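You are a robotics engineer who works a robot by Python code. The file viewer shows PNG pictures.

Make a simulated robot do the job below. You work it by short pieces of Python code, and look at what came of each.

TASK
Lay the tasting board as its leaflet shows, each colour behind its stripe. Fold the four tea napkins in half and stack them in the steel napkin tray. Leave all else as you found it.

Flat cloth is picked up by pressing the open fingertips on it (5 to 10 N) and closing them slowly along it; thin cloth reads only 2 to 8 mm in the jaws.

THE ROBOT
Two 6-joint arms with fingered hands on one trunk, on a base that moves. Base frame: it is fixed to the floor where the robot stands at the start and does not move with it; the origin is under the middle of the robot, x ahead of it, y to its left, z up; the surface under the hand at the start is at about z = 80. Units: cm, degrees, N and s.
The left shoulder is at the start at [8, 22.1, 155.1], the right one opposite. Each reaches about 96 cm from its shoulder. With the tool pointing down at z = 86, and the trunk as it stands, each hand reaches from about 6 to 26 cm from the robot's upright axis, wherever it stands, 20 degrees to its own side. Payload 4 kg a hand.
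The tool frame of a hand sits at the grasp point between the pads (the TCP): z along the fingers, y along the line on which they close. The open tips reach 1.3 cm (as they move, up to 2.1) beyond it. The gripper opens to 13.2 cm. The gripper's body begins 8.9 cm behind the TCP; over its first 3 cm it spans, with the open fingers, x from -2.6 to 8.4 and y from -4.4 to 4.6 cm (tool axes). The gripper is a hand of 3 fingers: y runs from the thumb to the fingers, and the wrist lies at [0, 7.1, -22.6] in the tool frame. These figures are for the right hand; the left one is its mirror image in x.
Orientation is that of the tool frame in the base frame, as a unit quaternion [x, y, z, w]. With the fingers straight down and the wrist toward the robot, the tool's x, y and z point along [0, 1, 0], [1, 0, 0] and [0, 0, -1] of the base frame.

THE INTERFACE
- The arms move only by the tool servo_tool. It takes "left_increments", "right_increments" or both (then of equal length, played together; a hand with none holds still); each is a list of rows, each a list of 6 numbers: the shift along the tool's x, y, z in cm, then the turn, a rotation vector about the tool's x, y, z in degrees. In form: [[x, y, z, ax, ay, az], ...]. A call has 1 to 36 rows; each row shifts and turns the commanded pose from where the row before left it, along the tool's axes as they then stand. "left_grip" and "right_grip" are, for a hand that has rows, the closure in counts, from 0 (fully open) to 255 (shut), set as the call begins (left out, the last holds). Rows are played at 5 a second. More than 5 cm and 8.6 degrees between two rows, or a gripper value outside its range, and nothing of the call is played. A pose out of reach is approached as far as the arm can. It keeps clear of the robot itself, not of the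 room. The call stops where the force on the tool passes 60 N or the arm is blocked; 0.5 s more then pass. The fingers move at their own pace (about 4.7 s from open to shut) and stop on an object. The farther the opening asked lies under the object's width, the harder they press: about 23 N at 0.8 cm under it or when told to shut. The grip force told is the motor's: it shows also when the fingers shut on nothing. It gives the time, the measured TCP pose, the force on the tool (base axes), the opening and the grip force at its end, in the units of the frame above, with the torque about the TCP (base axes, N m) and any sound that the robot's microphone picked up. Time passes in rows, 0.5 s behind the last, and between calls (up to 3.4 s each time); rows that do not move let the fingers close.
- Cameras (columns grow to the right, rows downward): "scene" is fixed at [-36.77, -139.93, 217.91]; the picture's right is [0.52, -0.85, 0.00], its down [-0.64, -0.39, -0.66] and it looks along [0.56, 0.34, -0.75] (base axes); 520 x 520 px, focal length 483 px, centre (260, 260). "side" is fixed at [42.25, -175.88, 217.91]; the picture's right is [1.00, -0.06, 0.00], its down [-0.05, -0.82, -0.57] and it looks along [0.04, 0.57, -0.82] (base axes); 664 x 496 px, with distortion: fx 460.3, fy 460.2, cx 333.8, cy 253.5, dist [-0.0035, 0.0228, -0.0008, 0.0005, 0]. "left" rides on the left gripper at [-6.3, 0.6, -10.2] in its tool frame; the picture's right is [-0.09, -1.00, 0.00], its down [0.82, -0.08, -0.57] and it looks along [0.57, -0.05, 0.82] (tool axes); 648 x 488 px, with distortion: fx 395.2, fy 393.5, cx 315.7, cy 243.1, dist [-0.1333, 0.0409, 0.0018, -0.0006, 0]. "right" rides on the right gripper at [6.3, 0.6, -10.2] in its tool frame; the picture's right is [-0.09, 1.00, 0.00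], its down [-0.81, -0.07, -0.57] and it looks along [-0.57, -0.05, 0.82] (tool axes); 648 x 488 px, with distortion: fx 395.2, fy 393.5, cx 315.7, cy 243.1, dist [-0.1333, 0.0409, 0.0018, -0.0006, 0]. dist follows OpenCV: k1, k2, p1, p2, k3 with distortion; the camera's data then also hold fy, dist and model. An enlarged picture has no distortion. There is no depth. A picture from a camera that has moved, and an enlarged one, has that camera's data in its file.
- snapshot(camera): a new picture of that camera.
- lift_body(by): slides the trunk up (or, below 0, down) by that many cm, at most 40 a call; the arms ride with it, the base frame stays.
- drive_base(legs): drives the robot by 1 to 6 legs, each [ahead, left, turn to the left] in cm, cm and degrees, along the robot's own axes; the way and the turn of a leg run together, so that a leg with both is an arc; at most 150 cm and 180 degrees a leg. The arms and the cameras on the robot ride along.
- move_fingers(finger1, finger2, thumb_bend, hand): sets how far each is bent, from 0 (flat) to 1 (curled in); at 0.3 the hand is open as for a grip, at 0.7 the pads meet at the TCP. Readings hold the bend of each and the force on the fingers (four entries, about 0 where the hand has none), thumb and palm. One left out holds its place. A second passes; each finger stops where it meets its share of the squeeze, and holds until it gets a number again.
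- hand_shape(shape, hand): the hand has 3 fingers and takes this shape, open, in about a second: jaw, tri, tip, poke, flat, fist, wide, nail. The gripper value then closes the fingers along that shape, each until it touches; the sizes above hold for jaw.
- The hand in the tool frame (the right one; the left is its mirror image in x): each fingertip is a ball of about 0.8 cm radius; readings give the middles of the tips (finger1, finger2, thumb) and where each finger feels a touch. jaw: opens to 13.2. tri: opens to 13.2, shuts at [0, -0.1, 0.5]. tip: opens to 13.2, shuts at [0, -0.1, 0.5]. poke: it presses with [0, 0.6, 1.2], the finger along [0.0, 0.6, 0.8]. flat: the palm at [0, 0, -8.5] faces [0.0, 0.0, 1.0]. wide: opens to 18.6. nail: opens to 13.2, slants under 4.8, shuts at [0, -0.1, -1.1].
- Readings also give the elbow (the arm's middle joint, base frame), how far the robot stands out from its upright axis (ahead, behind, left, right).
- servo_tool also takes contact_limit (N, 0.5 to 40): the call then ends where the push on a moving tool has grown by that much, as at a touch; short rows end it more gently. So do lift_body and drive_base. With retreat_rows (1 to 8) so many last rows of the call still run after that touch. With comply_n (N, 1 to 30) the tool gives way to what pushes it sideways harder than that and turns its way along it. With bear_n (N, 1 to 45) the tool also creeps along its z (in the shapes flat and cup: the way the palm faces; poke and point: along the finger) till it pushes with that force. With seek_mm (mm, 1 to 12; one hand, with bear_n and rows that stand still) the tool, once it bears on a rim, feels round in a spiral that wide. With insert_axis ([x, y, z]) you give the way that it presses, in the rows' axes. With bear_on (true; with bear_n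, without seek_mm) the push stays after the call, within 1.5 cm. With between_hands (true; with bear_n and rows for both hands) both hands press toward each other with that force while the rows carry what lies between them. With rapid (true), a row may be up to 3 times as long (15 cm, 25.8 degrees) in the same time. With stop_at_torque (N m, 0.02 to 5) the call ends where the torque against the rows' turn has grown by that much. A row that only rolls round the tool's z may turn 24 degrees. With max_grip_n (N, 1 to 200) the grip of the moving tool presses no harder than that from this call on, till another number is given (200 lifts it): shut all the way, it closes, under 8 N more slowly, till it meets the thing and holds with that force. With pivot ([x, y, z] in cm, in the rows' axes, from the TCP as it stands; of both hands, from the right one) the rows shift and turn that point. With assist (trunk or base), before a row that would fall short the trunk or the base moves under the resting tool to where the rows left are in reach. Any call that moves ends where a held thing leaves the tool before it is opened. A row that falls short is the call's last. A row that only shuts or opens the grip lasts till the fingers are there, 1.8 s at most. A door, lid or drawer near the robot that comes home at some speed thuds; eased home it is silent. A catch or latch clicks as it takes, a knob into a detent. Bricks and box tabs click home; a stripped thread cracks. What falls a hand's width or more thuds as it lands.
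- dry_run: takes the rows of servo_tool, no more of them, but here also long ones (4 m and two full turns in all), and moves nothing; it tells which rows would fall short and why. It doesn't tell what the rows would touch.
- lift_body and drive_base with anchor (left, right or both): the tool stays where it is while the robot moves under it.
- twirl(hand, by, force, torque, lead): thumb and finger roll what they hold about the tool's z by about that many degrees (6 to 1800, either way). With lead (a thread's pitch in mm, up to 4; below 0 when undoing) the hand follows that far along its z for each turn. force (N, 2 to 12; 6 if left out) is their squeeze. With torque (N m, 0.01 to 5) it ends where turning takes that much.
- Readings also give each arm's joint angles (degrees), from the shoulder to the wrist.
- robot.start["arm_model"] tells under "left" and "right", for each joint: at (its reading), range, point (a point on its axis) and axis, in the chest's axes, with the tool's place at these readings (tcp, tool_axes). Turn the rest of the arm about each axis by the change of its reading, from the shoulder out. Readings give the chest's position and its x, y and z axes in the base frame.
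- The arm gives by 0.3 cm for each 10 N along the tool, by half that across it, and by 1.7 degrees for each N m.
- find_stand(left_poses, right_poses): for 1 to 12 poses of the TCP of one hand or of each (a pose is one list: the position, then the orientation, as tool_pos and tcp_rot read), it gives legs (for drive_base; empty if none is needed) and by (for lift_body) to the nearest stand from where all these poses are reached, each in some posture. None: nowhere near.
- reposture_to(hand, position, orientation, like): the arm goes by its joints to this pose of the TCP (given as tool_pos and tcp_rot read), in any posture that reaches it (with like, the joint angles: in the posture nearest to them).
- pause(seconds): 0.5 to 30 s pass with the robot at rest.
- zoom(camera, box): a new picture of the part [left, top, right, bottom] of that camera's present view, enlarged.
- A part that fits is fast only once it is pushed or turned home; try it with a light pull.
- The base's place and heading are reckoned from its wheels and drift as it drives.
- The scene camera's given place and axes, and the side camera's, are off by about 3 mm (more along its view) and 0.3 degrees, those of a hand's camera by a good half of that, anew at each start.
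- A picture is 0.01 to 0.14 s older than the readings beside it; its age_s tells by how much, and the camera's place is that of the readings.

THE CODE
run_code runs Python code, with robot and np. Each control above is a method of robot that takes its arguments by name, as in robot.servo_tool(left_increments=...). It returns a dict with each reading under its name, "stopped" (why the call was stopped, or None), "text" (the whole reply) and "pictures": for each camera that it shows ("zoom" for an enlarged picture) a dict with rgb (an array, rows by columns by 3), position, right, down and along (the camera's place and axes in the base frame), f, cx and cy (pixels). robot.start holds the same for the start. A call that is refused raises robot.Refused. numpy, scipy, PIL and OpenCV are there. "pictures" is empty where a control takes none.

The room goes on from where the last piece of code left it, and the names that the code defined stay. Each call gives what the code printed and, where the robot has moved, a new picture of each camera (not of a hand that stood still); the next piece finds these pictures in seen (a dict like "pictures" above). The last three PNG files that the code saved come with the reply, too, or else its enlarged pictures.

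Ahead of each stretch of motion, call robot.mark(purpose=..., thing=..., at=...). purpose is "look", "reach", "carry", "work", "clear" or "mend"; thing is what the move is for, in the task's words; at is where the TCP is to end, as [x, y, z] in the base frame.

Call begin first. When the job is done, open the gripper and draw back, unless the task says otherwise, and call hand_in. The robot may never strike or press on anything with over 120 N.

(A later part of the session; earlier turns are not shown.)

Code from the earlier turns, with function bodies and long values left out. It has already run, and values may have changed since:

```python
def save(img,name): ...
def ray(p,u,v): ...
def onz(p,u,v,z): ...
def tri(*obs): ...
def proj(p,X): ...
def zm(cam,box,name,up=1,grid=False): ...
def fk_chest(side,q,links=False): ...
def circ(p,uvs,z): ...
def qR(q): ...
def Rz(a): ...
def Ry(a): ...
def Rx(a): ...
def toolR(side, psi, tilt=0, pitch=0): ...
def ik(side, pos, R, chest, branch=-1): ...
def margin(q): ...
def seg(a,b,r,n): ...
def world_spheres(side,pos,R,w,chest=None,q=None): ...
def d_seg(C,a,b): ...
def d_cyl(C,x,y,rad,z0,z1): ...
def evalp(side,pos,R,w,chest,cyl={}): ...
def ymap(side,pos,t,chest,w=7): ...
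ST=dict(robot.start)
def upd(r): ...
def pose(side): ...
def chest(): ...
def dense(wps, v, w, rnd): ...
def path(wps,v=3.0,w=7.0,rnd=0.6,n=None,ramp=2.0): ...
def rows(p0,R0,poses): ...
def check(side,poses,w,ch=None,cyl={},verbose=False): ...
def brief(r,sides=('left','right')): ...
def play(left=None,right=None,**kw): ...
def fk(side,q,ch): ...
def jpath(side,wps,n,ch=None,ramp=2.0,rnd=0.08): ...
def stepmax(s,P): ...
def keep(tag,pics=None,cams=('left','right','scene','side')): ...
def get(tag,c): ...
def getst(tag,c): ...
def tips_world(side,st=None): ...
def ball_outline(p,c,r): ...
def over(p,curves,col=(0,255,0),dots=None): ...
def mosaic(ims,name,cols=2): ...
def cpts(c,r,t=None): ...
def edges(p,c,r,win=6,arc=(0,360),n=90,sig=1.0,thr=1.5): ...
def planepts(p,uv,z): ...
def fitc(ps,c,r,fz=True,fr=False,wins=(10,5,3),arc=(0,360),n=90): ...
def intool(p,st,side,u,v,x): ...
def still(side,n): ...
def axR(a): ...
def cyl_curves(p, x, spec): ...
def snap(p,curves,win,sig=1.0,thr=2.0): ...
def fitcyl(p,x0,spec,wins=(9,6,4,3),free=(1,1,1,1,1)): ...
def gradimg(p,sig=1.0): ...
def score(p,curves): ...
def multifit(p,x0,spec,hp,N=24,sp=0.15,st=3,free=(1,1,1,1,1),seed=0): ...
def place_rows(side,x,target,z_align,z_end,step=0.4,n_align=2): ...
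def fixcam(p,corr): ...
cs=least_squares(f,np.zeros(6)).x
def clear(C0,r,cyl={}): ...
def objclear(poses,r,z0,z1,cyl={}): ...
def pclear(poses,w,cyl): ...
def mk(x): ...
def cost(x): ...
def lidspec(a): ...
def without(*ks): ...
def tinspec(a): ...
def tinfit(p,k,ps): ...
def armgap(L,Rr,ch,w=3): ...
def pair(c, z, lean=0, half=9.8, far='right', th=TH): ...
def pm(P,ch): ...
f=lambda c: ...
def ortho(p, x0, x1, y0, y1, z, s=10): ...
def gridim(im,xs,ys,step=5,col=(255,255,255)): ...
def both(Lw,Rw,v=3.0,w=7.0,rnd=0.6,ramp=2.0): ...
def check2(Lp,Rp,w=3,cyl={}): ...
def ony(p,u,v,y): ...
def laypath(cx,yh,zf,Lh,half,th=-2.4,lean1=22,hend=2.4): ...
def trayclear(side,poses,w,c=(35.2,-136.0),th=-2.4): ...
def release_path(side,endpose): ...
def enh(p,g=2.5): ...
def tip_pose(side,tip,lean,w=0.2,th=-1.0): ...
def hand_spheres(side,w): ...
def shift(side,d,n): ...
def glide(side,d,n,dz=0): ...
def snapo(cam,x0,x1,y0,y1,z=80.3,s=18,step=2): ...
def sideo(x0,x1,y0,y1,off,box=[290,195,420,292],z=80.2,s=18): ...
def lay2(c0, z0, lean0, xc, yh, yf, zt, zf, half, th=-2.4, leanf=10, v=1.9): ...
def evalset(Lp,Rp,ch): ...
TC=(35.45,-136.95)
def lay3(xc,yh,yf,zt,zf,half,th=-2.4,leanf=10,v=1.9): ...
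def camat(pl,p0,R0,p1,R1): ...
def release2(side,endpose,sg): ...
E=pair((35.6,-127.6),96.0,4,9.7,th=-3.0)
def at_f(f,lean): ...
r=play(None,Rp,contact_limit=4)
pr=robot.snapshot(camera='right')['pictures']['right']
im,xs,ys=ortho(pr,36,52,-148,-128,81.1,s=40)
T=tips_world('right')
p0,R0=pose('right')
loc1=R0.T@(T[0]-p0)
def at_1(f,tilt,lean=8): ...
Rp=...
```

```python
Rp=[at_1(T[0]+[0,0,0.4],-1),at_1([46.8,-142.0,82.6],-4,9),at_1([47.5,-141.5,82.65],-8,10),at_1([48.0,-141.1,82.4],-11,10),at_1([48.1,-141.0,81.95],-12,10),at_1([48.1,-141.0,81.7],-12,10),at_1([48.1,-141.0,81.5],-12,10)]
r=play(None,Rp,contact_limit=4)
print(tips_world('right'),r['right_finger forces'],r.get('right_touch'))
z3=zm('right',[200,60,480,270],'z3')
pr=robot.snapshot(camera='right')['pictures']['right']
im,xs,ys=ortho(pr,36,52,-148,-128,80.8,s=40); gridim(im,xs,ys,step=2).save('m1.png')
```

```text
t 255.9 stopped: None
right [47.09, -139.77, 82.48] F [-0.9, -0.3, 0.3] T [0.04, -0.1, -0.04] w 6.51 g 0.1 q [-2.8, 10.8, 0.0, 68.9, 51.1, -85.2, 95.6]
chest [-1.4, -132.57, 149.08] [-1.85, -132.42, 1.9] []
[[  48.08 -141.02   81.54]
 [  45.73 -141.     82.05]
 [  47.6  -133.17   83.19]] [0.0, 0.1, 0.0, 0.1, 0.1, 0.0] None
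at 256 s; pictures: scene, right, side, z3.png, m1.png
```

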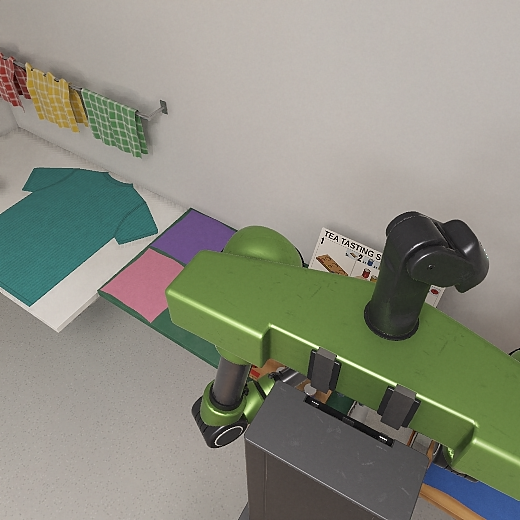

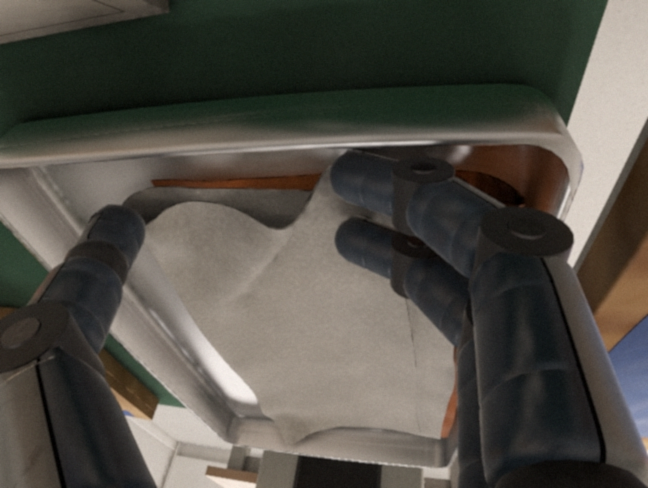

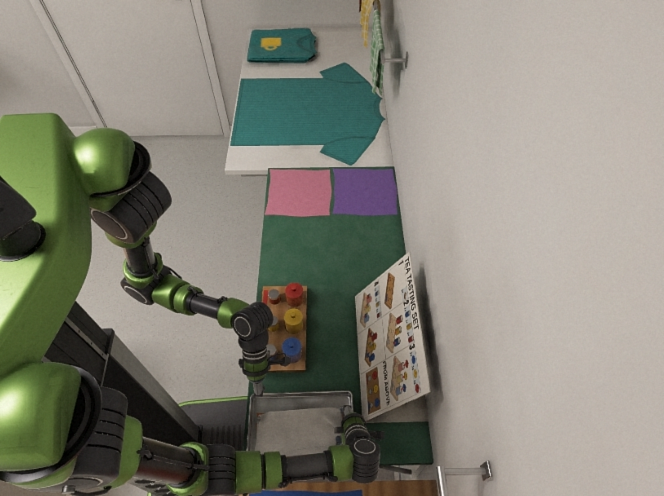

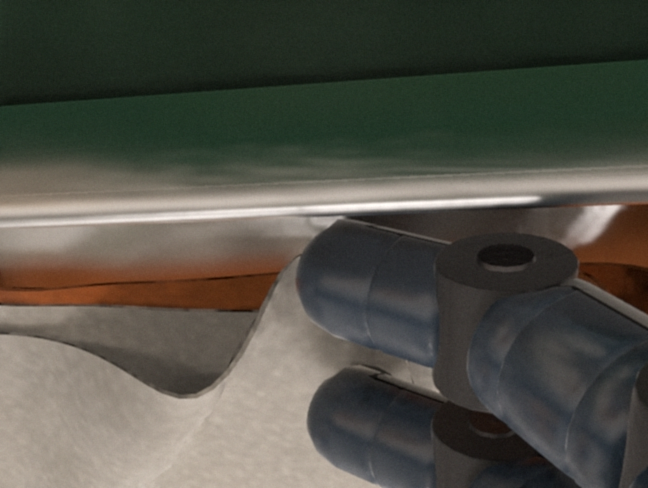

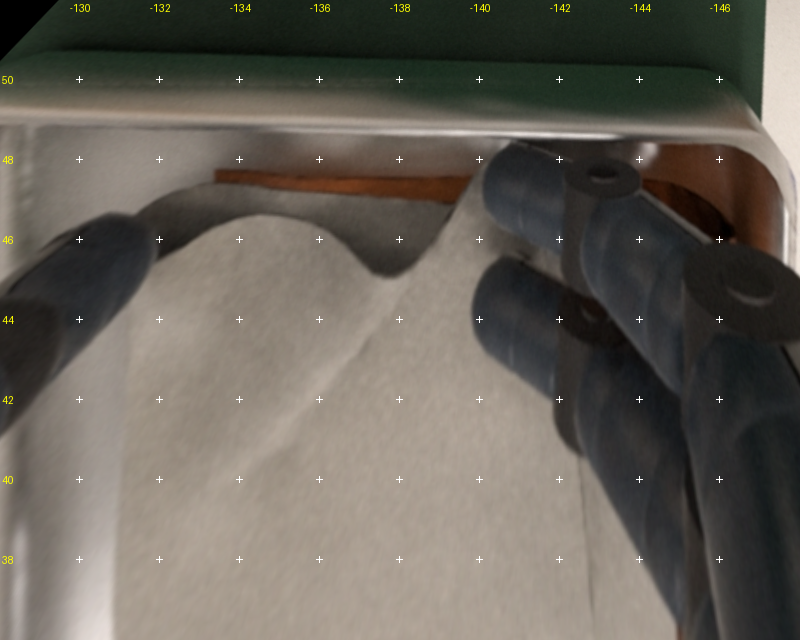

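```python
p0,R0=pose('right')
r=play(None,[(p0+[-0.03,0,-0.12],R0),(p0+[-0.06,0,-0.24],R0),(p0+[-0.06,0,-0.24],R0),(p0+[-0.06,0,-0.24],R0)])
print(tips_world('right'),r['right_finger forces'],r.get('right_touch'),r.get('right_mean force'))
```

```text
t 256.7 stopped: None
right [47.1, -139.73, 82.35] F [0.1, -0.6, 1.7] T [0.04, -0.05, -0.03] w 6.48 g 1.1 q [-2.9, 10.8, 0.0, 68.7, 51.1, -85.0, 95.4]
chest [-1.41, -132.57, 149.08] [-1.85, -132.42, 1.9] []
[[  48.1  -140.82   81.43]
 [  45.75 -140.96   81.92]
 [  47.6  -133.12   83.06]] [1.1, 0.0, 0.0, 0.1, 0.1, 0.0] [[1.63, 1.1, 1.38], None, None] [-0.05, -0.47, 1.53]
at 257 s; pictures: scene, side
```

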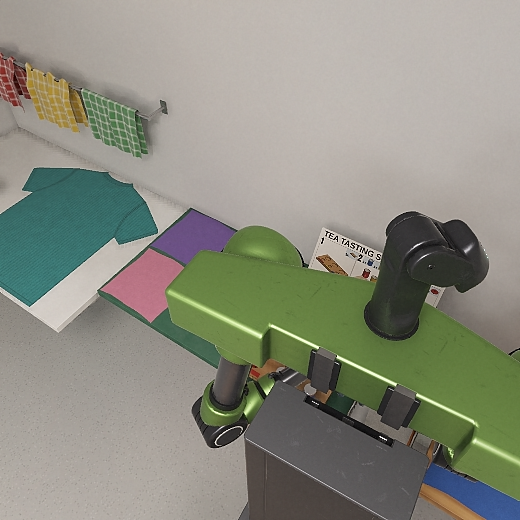

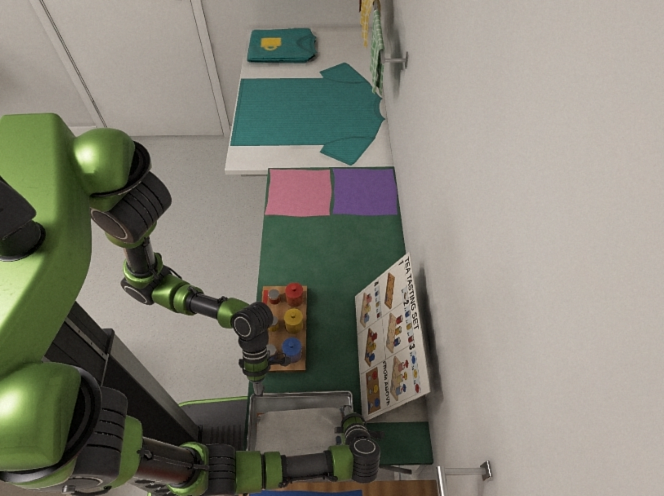

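```python
p0,R0=pose('right')
Rp=[(p0+np.array([-0.12,-1.8,0])*u,R0) for u in (0.1,0.28,0.5,0.72,0.9,1.0)]
r=play(None,Rp,contact_limit=4)
print(tips_world('right'),r['right_finger forces'],r.get('right_touch'))
z3=zm('right',[100,60,520,375],'z3'); z1=zm('side',[240,385,360,475],'z1')
pr=robot.snapshot(camera='right')['pictures']['right']
im,xs,ys=ortho(pr,36,52,-148,-128,80.8,s=40); gridim(im,xs,ys,step=2).save('m1.png')
```

```text
t 258.3 stopped: None
right [46.93, -141.48, 82.27] F [-0.2, 0.6, 1.5] T [0.04, 0.04, 0.01] w 6.35 g 0.9 q [-0.6, 10.5, 0.0, 69.0, 50.8, -86.8, 94.0]
chest [-1.43, -132.56, 149.08] [-1.85, -132.42, 1.9] []
[[  47.88 -142.51   81.5 ]
 [  45.58 -142.71   81.84]
 [  47.43 -134.87   82.98]] [1.4, 0.1, 0.0, 0.0, 0.0, 0.0] [[1.66, 0.86, 1.32], None, None]
at 258 s; pictures: scene, right, side, z3.png, z1.png, m1.png
```

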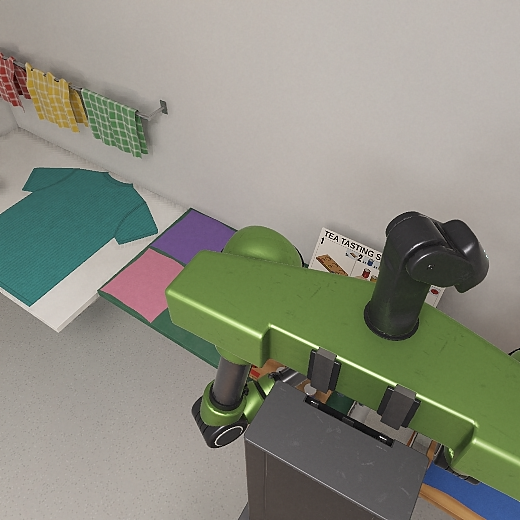

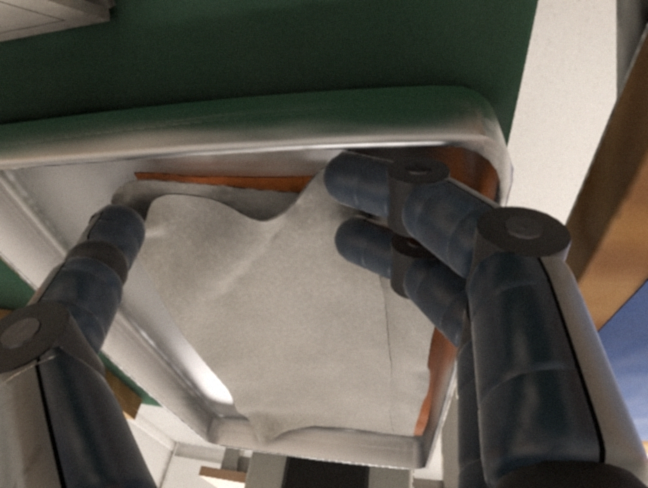

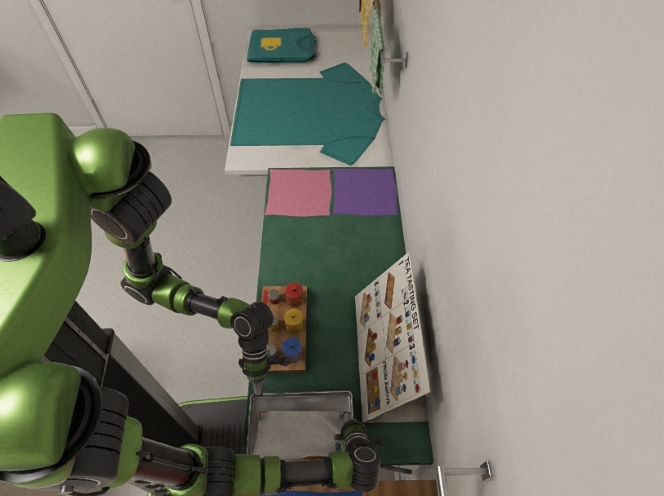

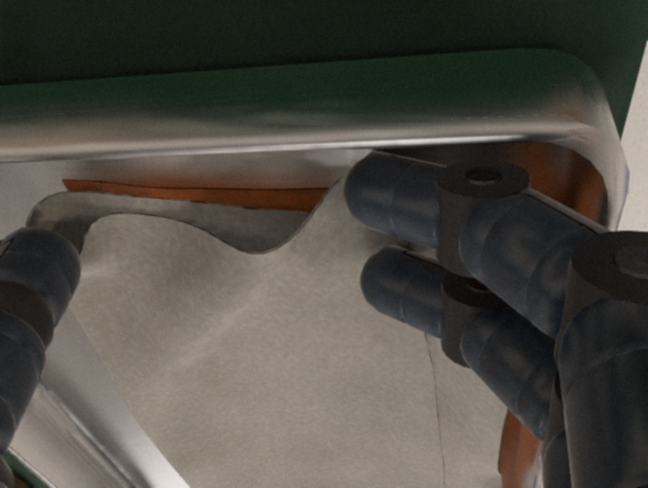

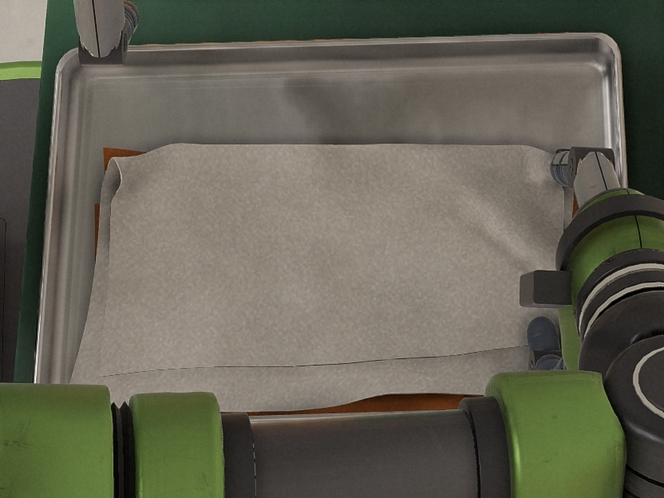

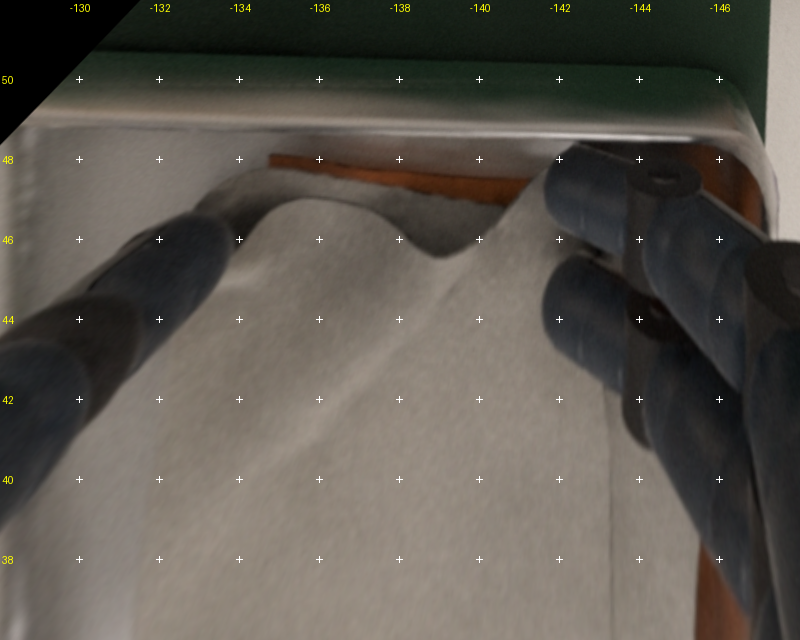

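```python
p0,R0=pose('right')
Rp=[(p0+np.array([0.12,2.0,0])*u,R0) for u in (0.12,0.35,0.62,0.87,1.0)]
e=Rp[-1][0]
Rp+=[(e+d,R0) for d in ([0,0,0.3],[-0.05,0.05,1.1],[-0.35,0.6,1.9],[-0.9,1.5,2.3],[-1.2,2.0,2.35])]
print(trayclear('right',Rp,11,c=TC))
r=play(None,Rp)
print(tips_world('right'))
z3=zm('right',[100,60,520,375],'z3'); z1=zm('side',[240,385,360,475],'z1')
pr=robot.snapshot(camera='right')['pictures']['right']
im,xs,ys=ortho(pr,36,52,-148,-128,80.8,s=40); gridim(im,xs,ys,step=2).save('m1.png')
```

```text
-1.15
t 259.7 stopped: stopped in row 7 (right hand): the held thing left the tool; the commanded pose is now the measured one
right [47.07, -139.49, 82.53] F [0.1, -0.4, -0.4] T [0.08, 0.06, -0.02] w 6.51 g 0.1 q [-3.2, 10.7, 0.0, 69.2, 51.1, -85.0, 96.0]
chest [-1.39, -132.56, 149.07] [-1.85, -132.42, 1.9] []
[[  48.06 -140.72   81.63]
 [  45.72 -140.72   82.1 ]
 [  47.58 -132.89   83.24]]
at 260 s; pictures: scene, right, side, z3.png, z1.png, m1.png
```

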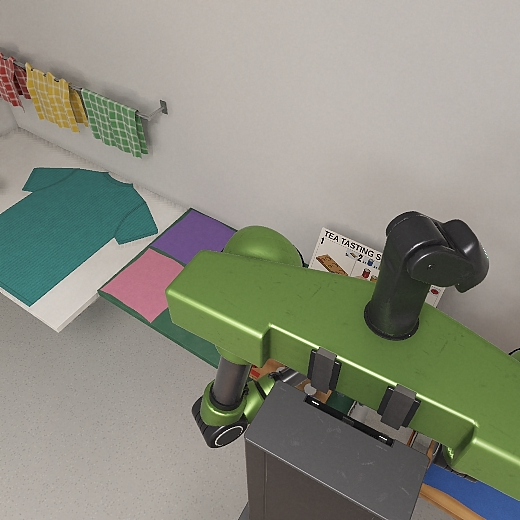

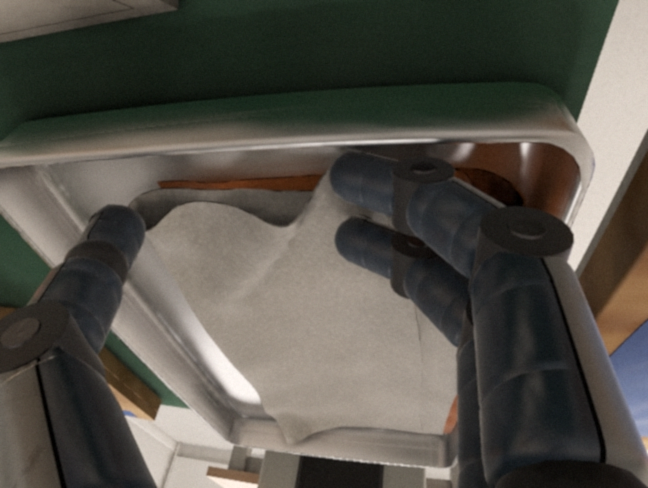

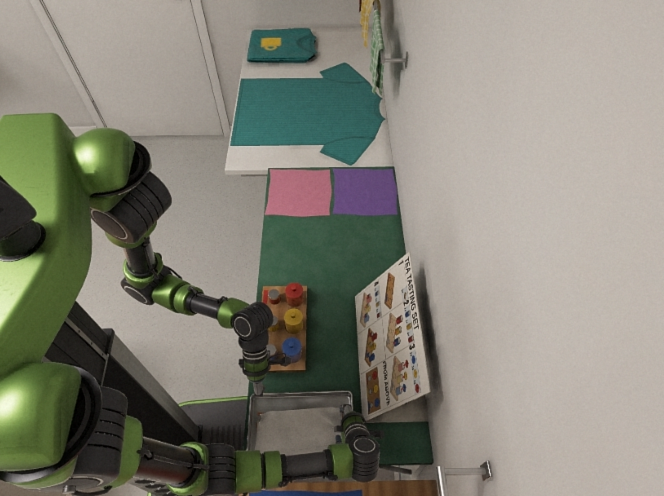

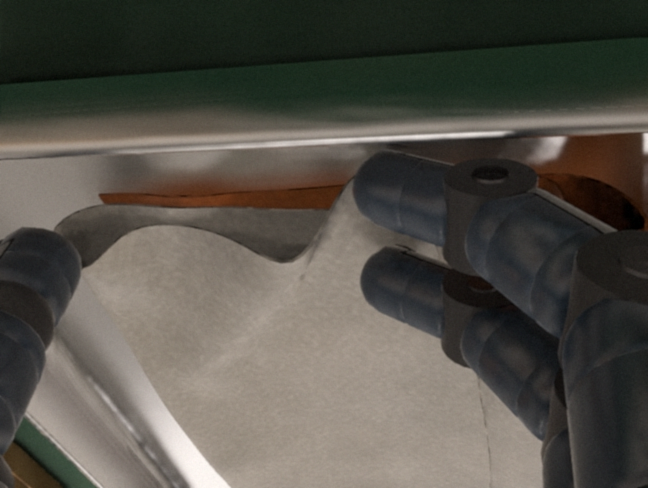

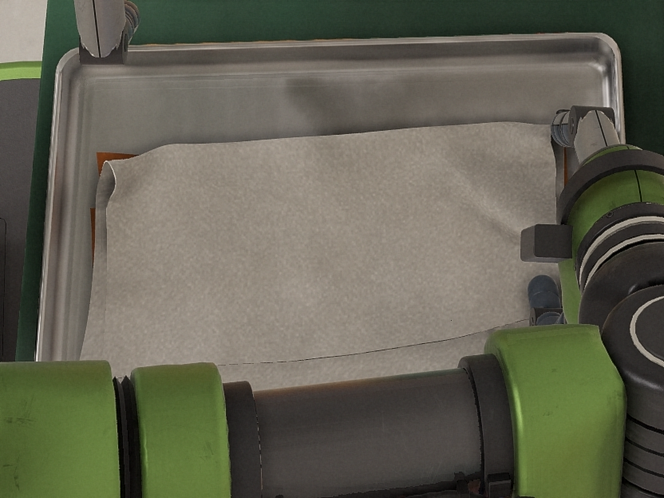

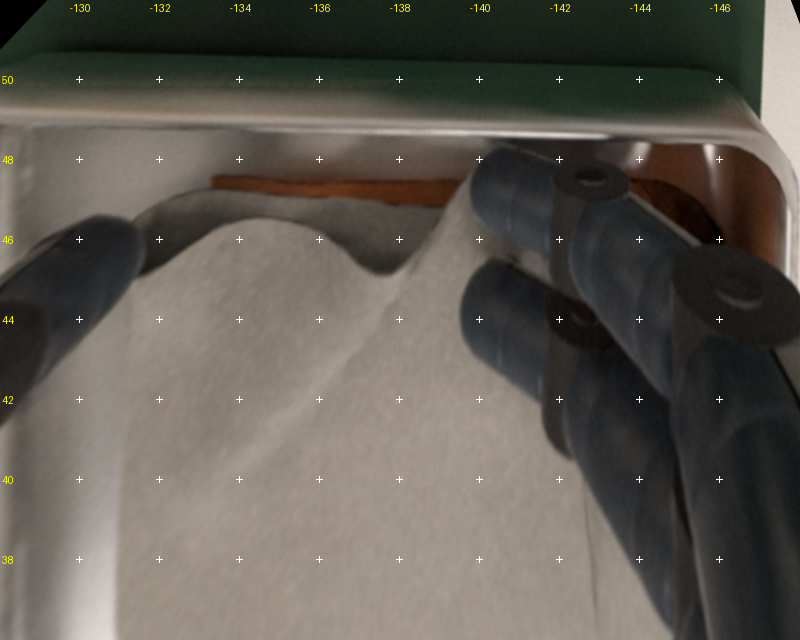

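```python
p0,R0=pose('right')
Rp=path([(p0,R0),(p0+[-0.3,0.2,3.5],R0),E[1]],v=2.4,rnd=0.6,ramp=1.2)
print(len(Rp),trayclear('right',Rp,4,c=TC),min(armgap(pose('left'),b,chest(),4) for b in Rp)); check('right',Rp,4)
robot.mark(purpose='clear',thing='white tea napkin',at=[float(x) for x in np.round(E[1][0],1)])
r=play(None,Rp,right_grip=178)
z3=zm('right',[350,0,648,225],'z3'); z1=zm('side',[240,385,360,475],'z1')
```

```text
9 0.77 5.681550906620636
right 9 rows; joint margin 27.2 at 1; clearance 4.6 (leaf) at 0; max dq 6
t 262.5 stopped: None
right [45.24, -128.1, 96.02] F [0.4, -0.7, -0.1] T [0.12, 0.06, 0.01] w 3.94 g 0.0 q [-23.4, 5.7, 0.0, 100.6, 37.9, -83.3, 121.5]
chest [-1.43, -132.52, 149.08] [-1.85, -132.42, 1.9] []
at 263 s; pictures: scene, right, side, z3.png, z1.png
```

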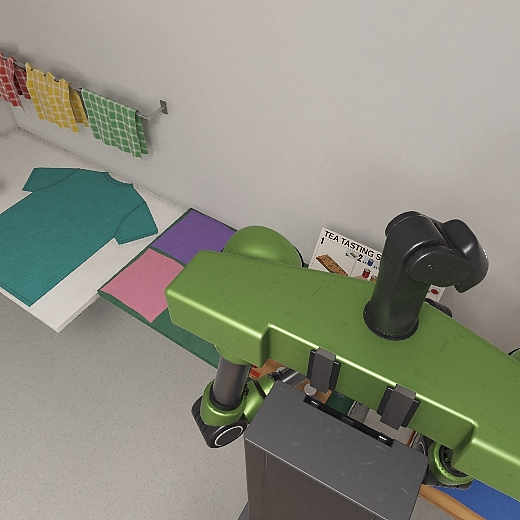

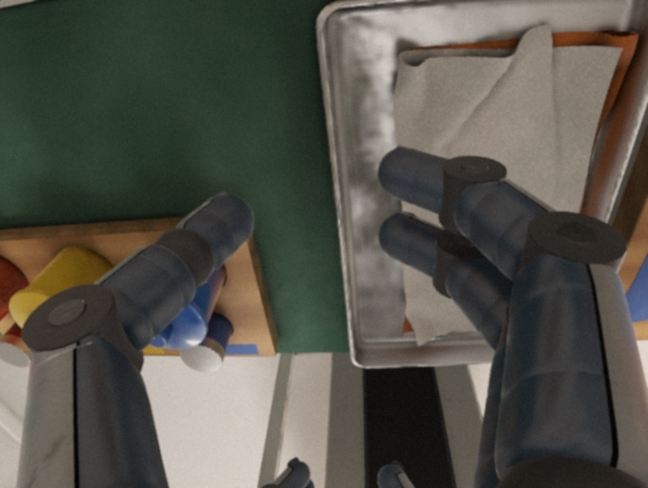

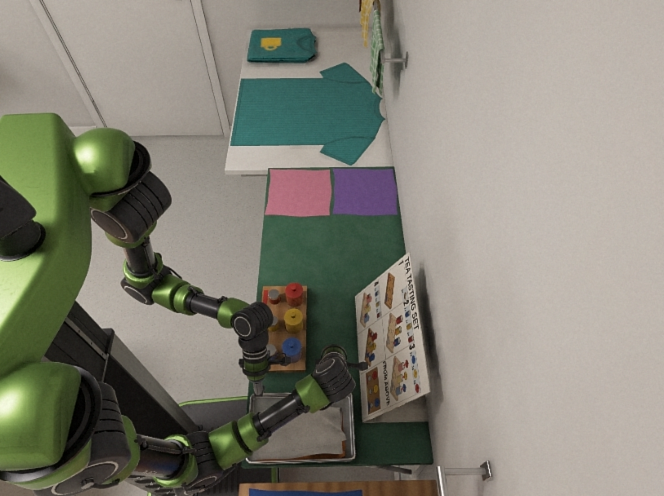

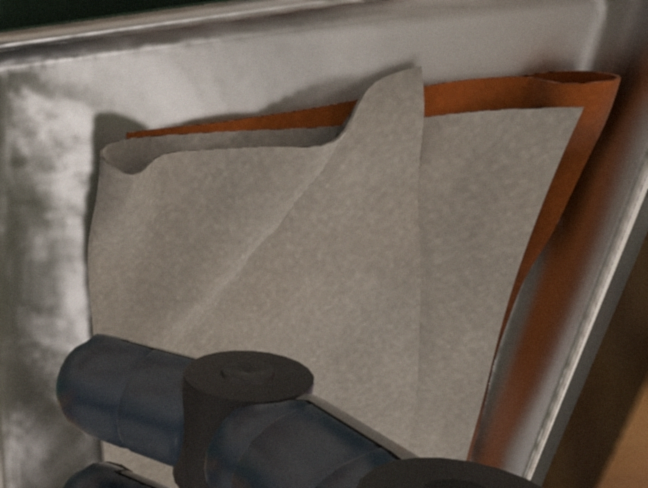

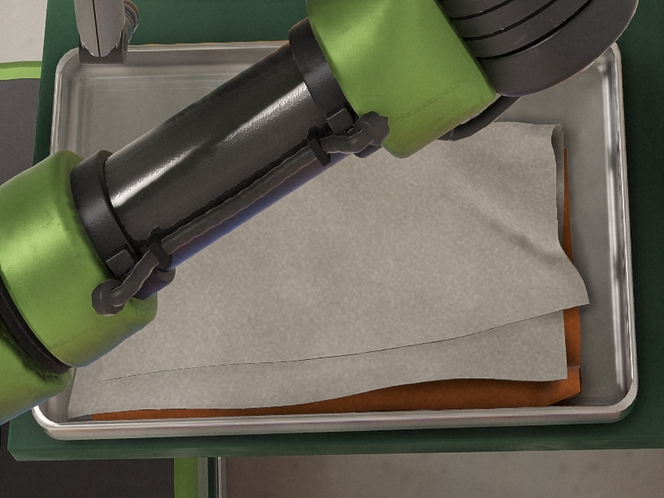

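```python
s1=fixcam(z1,cs); s1['position']=s1['position']+[0.25,0.65,0]
print('top far corner',tri((s1,589,304),(z3,420,66)))
print('bottom far corner',tri((s1,566,381),(z3,584,107)))
for n,uv,z in [('top corner',(420,66),80.8),('orange hem corner',(127,133),80.7),('orange edge',(200,124),80.7),('orange edge',(350,101),80.8),('orange edge',(430,86),80.8),('white bot edge',(160,137),80.9),('white bot edge',(250,131),80.9),('white bot edge',(430,118),81),('top edge',(160,153),81.2),('top edge',(230,147),81.1)]:
    print(n,np.round(onz(z3,*uv,z),2))
```

```text
top far corner (array([  48.15, -141.14,   80.97]), [0.01, 0.01])
bottom far corner (array([  46.71, -144.99,   82.22]), [0.02, 0.02])
top corner [  48.12 -141.21   80.8 ]
orange hem corner [  47.51 -133.17   80.7 ]
orange edge [  47.46 -135.3    80.7 ]
orange edge [  47.49 -139.46   80.8 ]
orange edge [  47.58 -141.59   80.8 ]
white bot edge [  47.3  -134.11   80.9 ]
white bot edge [  47.1 -136.7   80.9]
white bot edge [  46.77 -141.67   81.  ]
top edge [  46.91 -134.07   81.2 ]
top edge [  46.78 -136.11   81.1 ]
at 263 s; pictures: none, as the robot has not moved
```

```python
from scipy.optimize import least_squares
def solve2(l1,lt,F1,TH_,tilt=-12):
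    def res(x):
        R=toolR('right',x[0],tilt,x[1]); d=R@(np.array(lt)-np.array(l1)); e=np.array(TH_)-np.array(F1)
        return [d[0]-e[0],d[2]-e[2]]
    x=least_squares(res,[-95,0]).x; R=toolR('right',x[0],tilt,x[1]); p=np.array(F1)-R@np.array(l1)
    return (p,R),x,p+R@np.array(lt)
G,x,th=solve2([1.2,3.35,0.5],[0,-3.45,0.4],[48.12,-140.9,81.4],[47.68,-134.2,81.45]); print(G[0],x,th)
Rp=path([pose('right'),(G[0]+[-0.3,0.3,4.5],G[1]),(G[0]+[0,0,0.6],G[1])],v=2.2,rnd=0.6,ramp=2)
print(len(Rp),[trayclear('right',[q],5.1,c=TC) for q in Rp[-4:]],trayclear('right',[G],5.1,c=TC),min(armgap(pose('left'),b,chest(),4) for b in Rp)); check('right',Rp+[G],5)
```

```text
[  47.41 -137.43   81.99] [-96.49  -2.56] [  47.68 -134.01   81.45]
10 [2.69, 1.23, 0.73, 0.6] 0.34 5.840758203566514
right 11 rows; joint margin 29.0 at 5; clearance 1.0 (leaf) at 10; max dq 5
at 263 s; pictures: none, as the robot has not moved
```

```python
G,x,th=solve2([1.2,3.35,0.5],[0,-3.45,0.4],[48.12,-140.9,81.4],[47.68,-134.2,81.45],tilt=-11)
Rp=path([pose('right'),(G[0]+[-0.5,-0.2,4.5],G[1]),(G[0]+[0,0,0.6],G[1])],v=2.2,rnd=0.6,ramp=2)
check('right',Rp+[G],5)
robot.mark(purpose='mend',thing='white tea napkin (far top corner 4 cm off)',at=[float(v) for v in np.round(G[0],1)])
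r=play(None,Rp,right_grip=156)
print(tips_world('right'),r['right_bend'],r['right_fingertips'])
z3=zm('right',[100,60,520,375],'z3')
```

```text
right 11 rows; joint margin 29.2 at 5; clearance 1.2 (leaf) at 10; max dq 5
t 265.0 stopped: None
right [47.41, -137.55, 82.55] F [0.3, 0.2, -0.1] T [-0.01, 0.07, 0.03] w 5.05 g 0.0 q [-11.3, 12.2, 0.0, 70.4, 39.4, -80.7, 107.5]
chest [-1.4, -132.55, 149.08] [-1.85, -132.42, 1.9] []
[[  48.11 -140.97   81.97]
 [  45.77 -140.69   82.45]
 [  47.78 -134.01   82.05]] [0.55, 0.55, 0.55] [[1.18, 3.3, 0.5], [-1.22, 3.29, 0.49], [0.06, -3.58, 0.34]]
at 265 s; pictures: scene, right, side, z3.png
```

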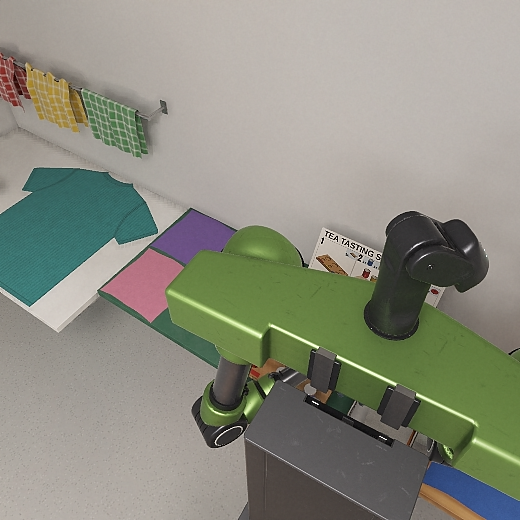

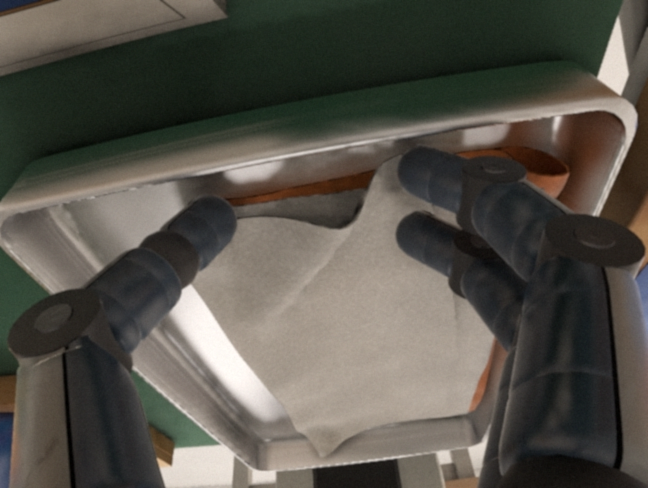

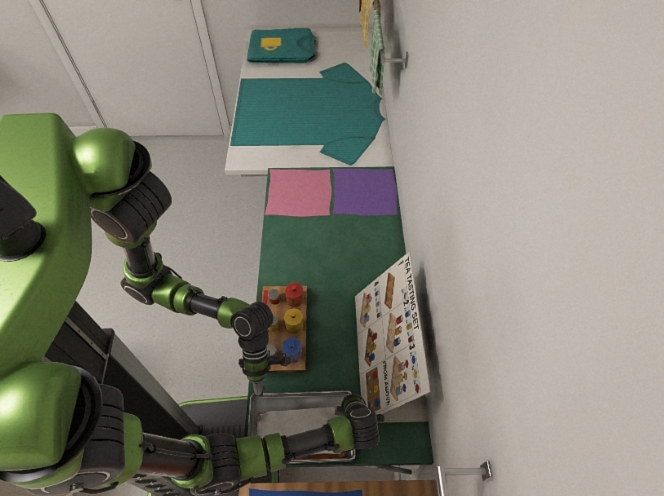

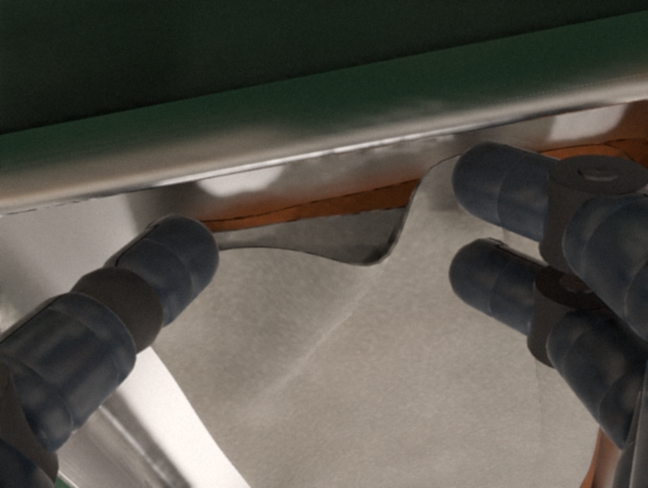

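```python
p0,R0=pose('right')
r=play(None,[(p0+d,R0) for d in ([-0.06,0.08,-0.25],[-0.1,0.12,-0.5],[-0.1,0.12,-0.64],[-0.1,0.12,-0.64],[-0.1,0.12,-0.64])])
print(tips_world('right'),r['right_finger forces'],r.get('right_touch'),r.get('right_mean force'),r['right_bend'])
```

```text
t 266.1 stopped: None
right [47.3, -137.4, 82.12] F [-1.2, 0.4, 5.8] T [0.11, 0.0, 0.06] w 5.08 g 0.1 q [-11.3, 12.3, 0.0, 69.4, 39.8, -79.9, 106.8]
chest [-1.49, -132.54, 149.09] [-1.85, -132.42, 1.9] []
[[  48.01 -140.82   81.52]
 [  45.67 -140.54   81.99]
 [  47.6  -134.03   81.71]] [0.1, 0.0, 0.0, 0.0, 4.7, 0.0] [None, None, [0.51, -3.77, 1.36]] [-0.84, 0.2, 5.45] [0.55, 0.55, 0.55]
at 266 s; pictures: scene, right, side
```

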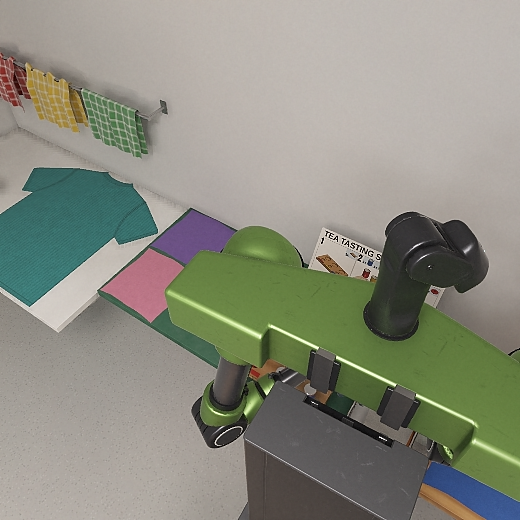

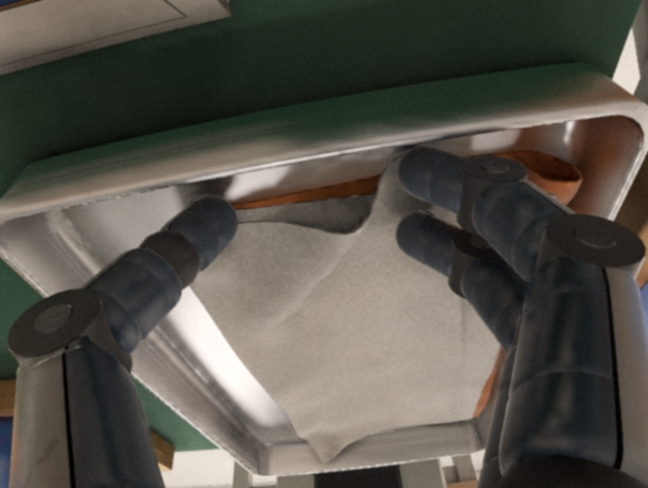

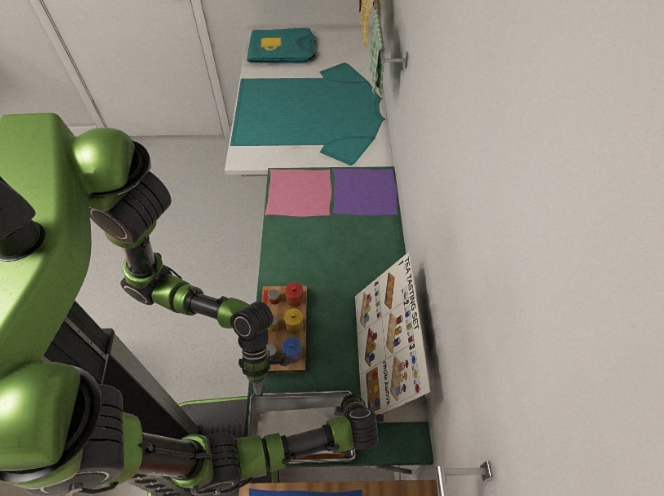

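```python
p0,R0=pose('right'); T=tips_world('right'); lt=R0.T@(T[2]-p0)
def about_thumb(a,dz):
    R=R0@Rx(a); return (T[2]+[0,0,dz]-R@lt,R)
q=about_thumb(1.6,0.02); print(q[0]+q[1]@(R0.T@(T[0]-p0)))
r=play(None,[about_thumb(0.8,0.01),q,q,q])
print(tips_world('right'),r['right_finger forces'],r.get('right_touch'),r.get('right_mean force'),r['right_bend'])
z3=zm('right',[130,100,530,400],'z3')
```

```text
[  47.97 -140.81   81.35]
t 267.0 stopped: None
right [47.33, -137.43, 82.09] F [0.7, 0.8, 6.2] T [-0.31, 0.07, 0.05] w 5.18 g 0.1 q [-10.9, 11.9, 0.0, 69.7, 40.6, -79.6, 106.4]
chest [-1.46, -132.53, 149.08] [-1.85, -132.42, 1.9] []
[[  48.02 -140.84   81.45]
 [  45.68 -140.56   81.91]
 [  47.57 -133.89   81.63]] [2.9, 0.1, 0.0, 0.0, 0.0, 0.1] [[1.69, 3.4, 1.34], None, None] [0.52, 0.69, 6.29] [0.55, 0.55, 0.54]
at 267 s; pictures: scene, side, z3.png
```

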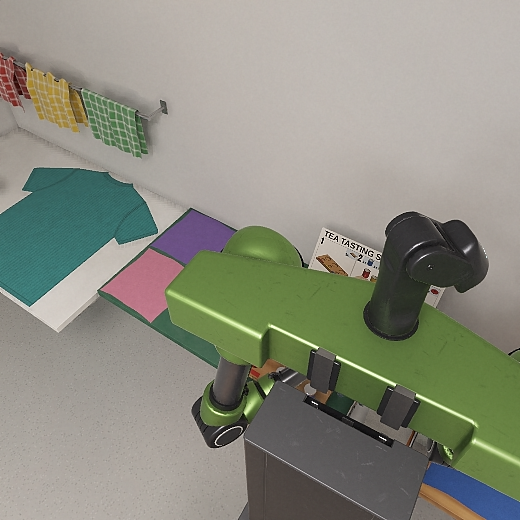

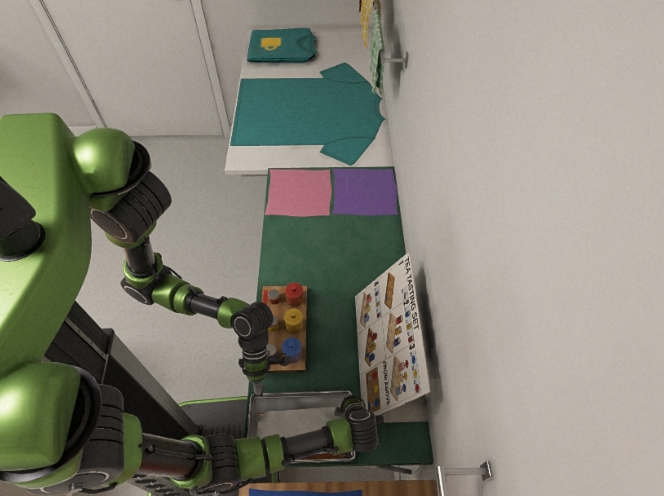

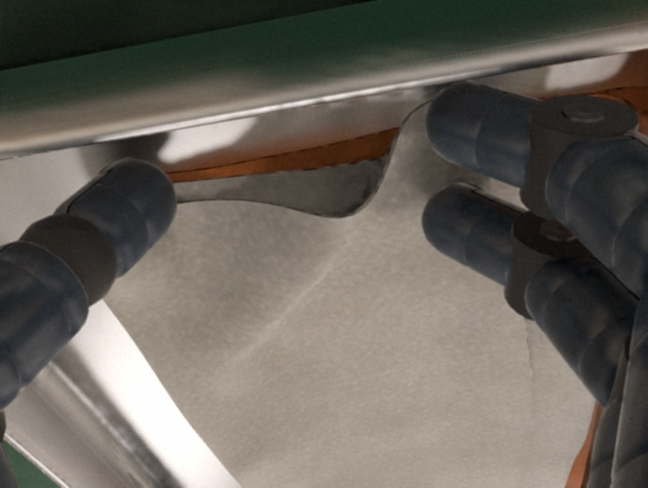

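```python
p0,R0=pose('right'); R1=R0@Rx(-0.8)
r=play(None,[(p0+[0,0,0.35],R0),(p0+[-0.15,0,0.55],R1),(p0+[-0.3,0,0.55],R1),(p0+[-0.3,0,0.35],R1),(p0+[-0.3,0,0.22],R1),(p0+[-0.3,0,0.22],R1),(p0+[-0.3,0,0.22],R1)])
print(tips_world('right'),r['right_finger forces'],r.get('right_touch'),r.get('right_mean force'),r['right_bend'])
z3=zm('right',[130,100,530,400],'z3')
```

```text
t 268.6 stopped: None
right [46.94, -137.46, 82.15] F [0.1, 0.7, 2.5] T [-0.19, 0.1, 0.03] w 5.12 g 0.1 q [-11.1, 11.7, 0.0, 70.2, 40.2, -80.3, 106.8]
chest [-1.45, -132.54, 149.08] [-1.85, -132.42, 1.9] []
[[  47.64 -140.87   81.52]
 [  45.31 -140.6    82.01]
 [  47.15 -133.93   81.66]] [0.9, 0.0, 0.0, 0.0, 0.0, 0.0] [[1.58, 3.4, 1.47], None, None] [0.18, 0.64, 2.12] [0.55, 0.55, 0.54]
at 269 s; pictures: scene, right, side, z3.png
```

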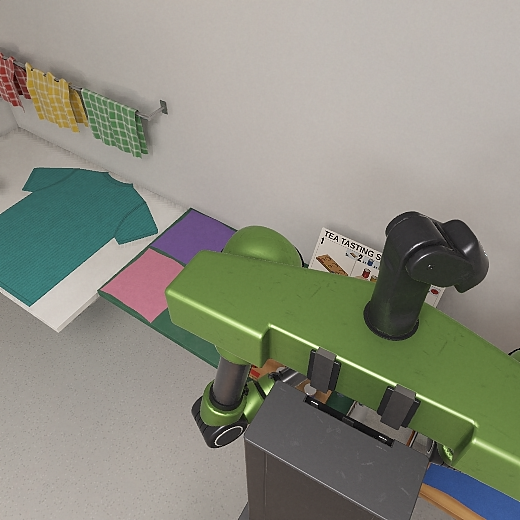

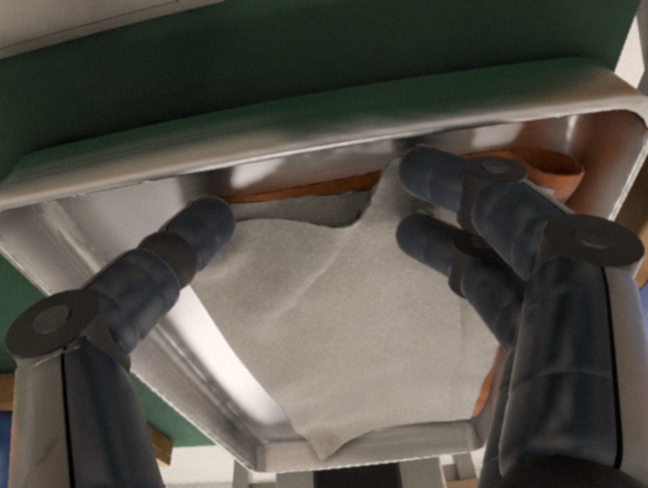

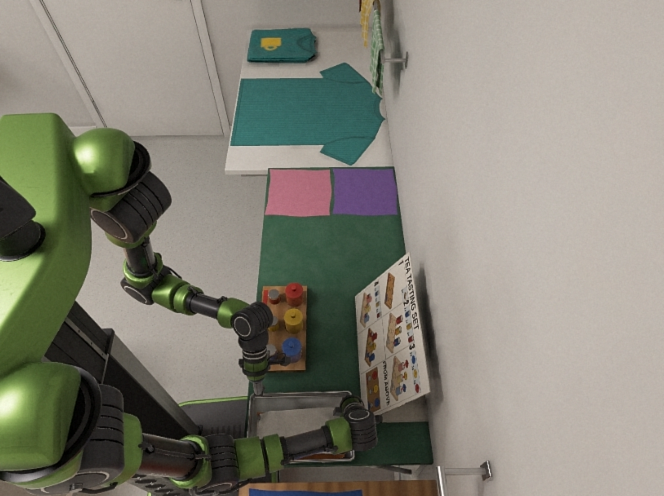

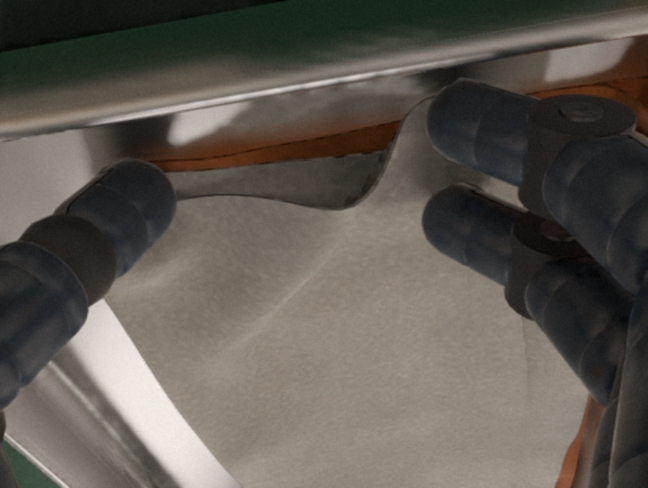

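```python
p0,R0=pose('right'); T=tips_world('right'); l1=R0.T@(T[0]-p0)
R1=R0@Rx(-1.2); q=(T[0]-R1@l1,R1)
r=play(None,[q,q,q])
print(tips_world('right'),r['right_finger forces'],r.get('right_touch'),r.get('right_mean force'),r['right_bend'])
if r['right_mean force'][2]>3.0:
    r=upd(robot.move_fingers(finger1=0.44,finger2=0.44,hand='right')); brief(r,['right']); print(tips_world('right'),r['right_bend'],r['right_finger forces'])
z3=zm('right',[130,100,580,438],'z3'); z1=zm('side',[240,385,360,475],'z1')
```

```text
t 269.5 stopped: None
right [46.94, -137.39, 82.14] F [0.1, 1.3, 3.9] T [0.04, 0.09, 0.06] w 5.12 g 0.1 q [-11.7, 11.7, 0.0, 70.3, 39.3, -80.0, 107.5]
chest [-1.44, -132.54, 149.08] [-1.85, -132.42, 1.9] []
[[  47.62 -140.86   81.57]
 [  45.31 -140.54   82.04]
 [  47.15 -133.86   81.6 ]] [0.0, 0.1, 0.0, 0.0, 1.0, 0.0] [None, None, [0.53, -3.73, 1.41]] [0.33, 0.8, 3.74] [0.54, 0.55, 0.54]
t 270.4 stopped: None
right [46.96, -137.38, 82.13] F [0.1, 1.2, 3.5] T [0.07, 0.1, 0.06] w 7.04 g 0.8 q [-11.7, 11.8, 0.0, 70.2, 39.3, -80.1, 107.4]
chest [-1.45, -132.53, 149.08] [-1.85, -132.42, 1.9] []
[[  47.44 -142.52   81.52]
 [  45.14 -142.21   82.09]
 [  47.27 -133.98   81.52]] [0.44, 0.44, 0.54] [0.0, 0.1, 0.0, 0.0, 1.2, 0.1]
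at 270 s; pictures: scene, right, side, z3.png, z1.png
```

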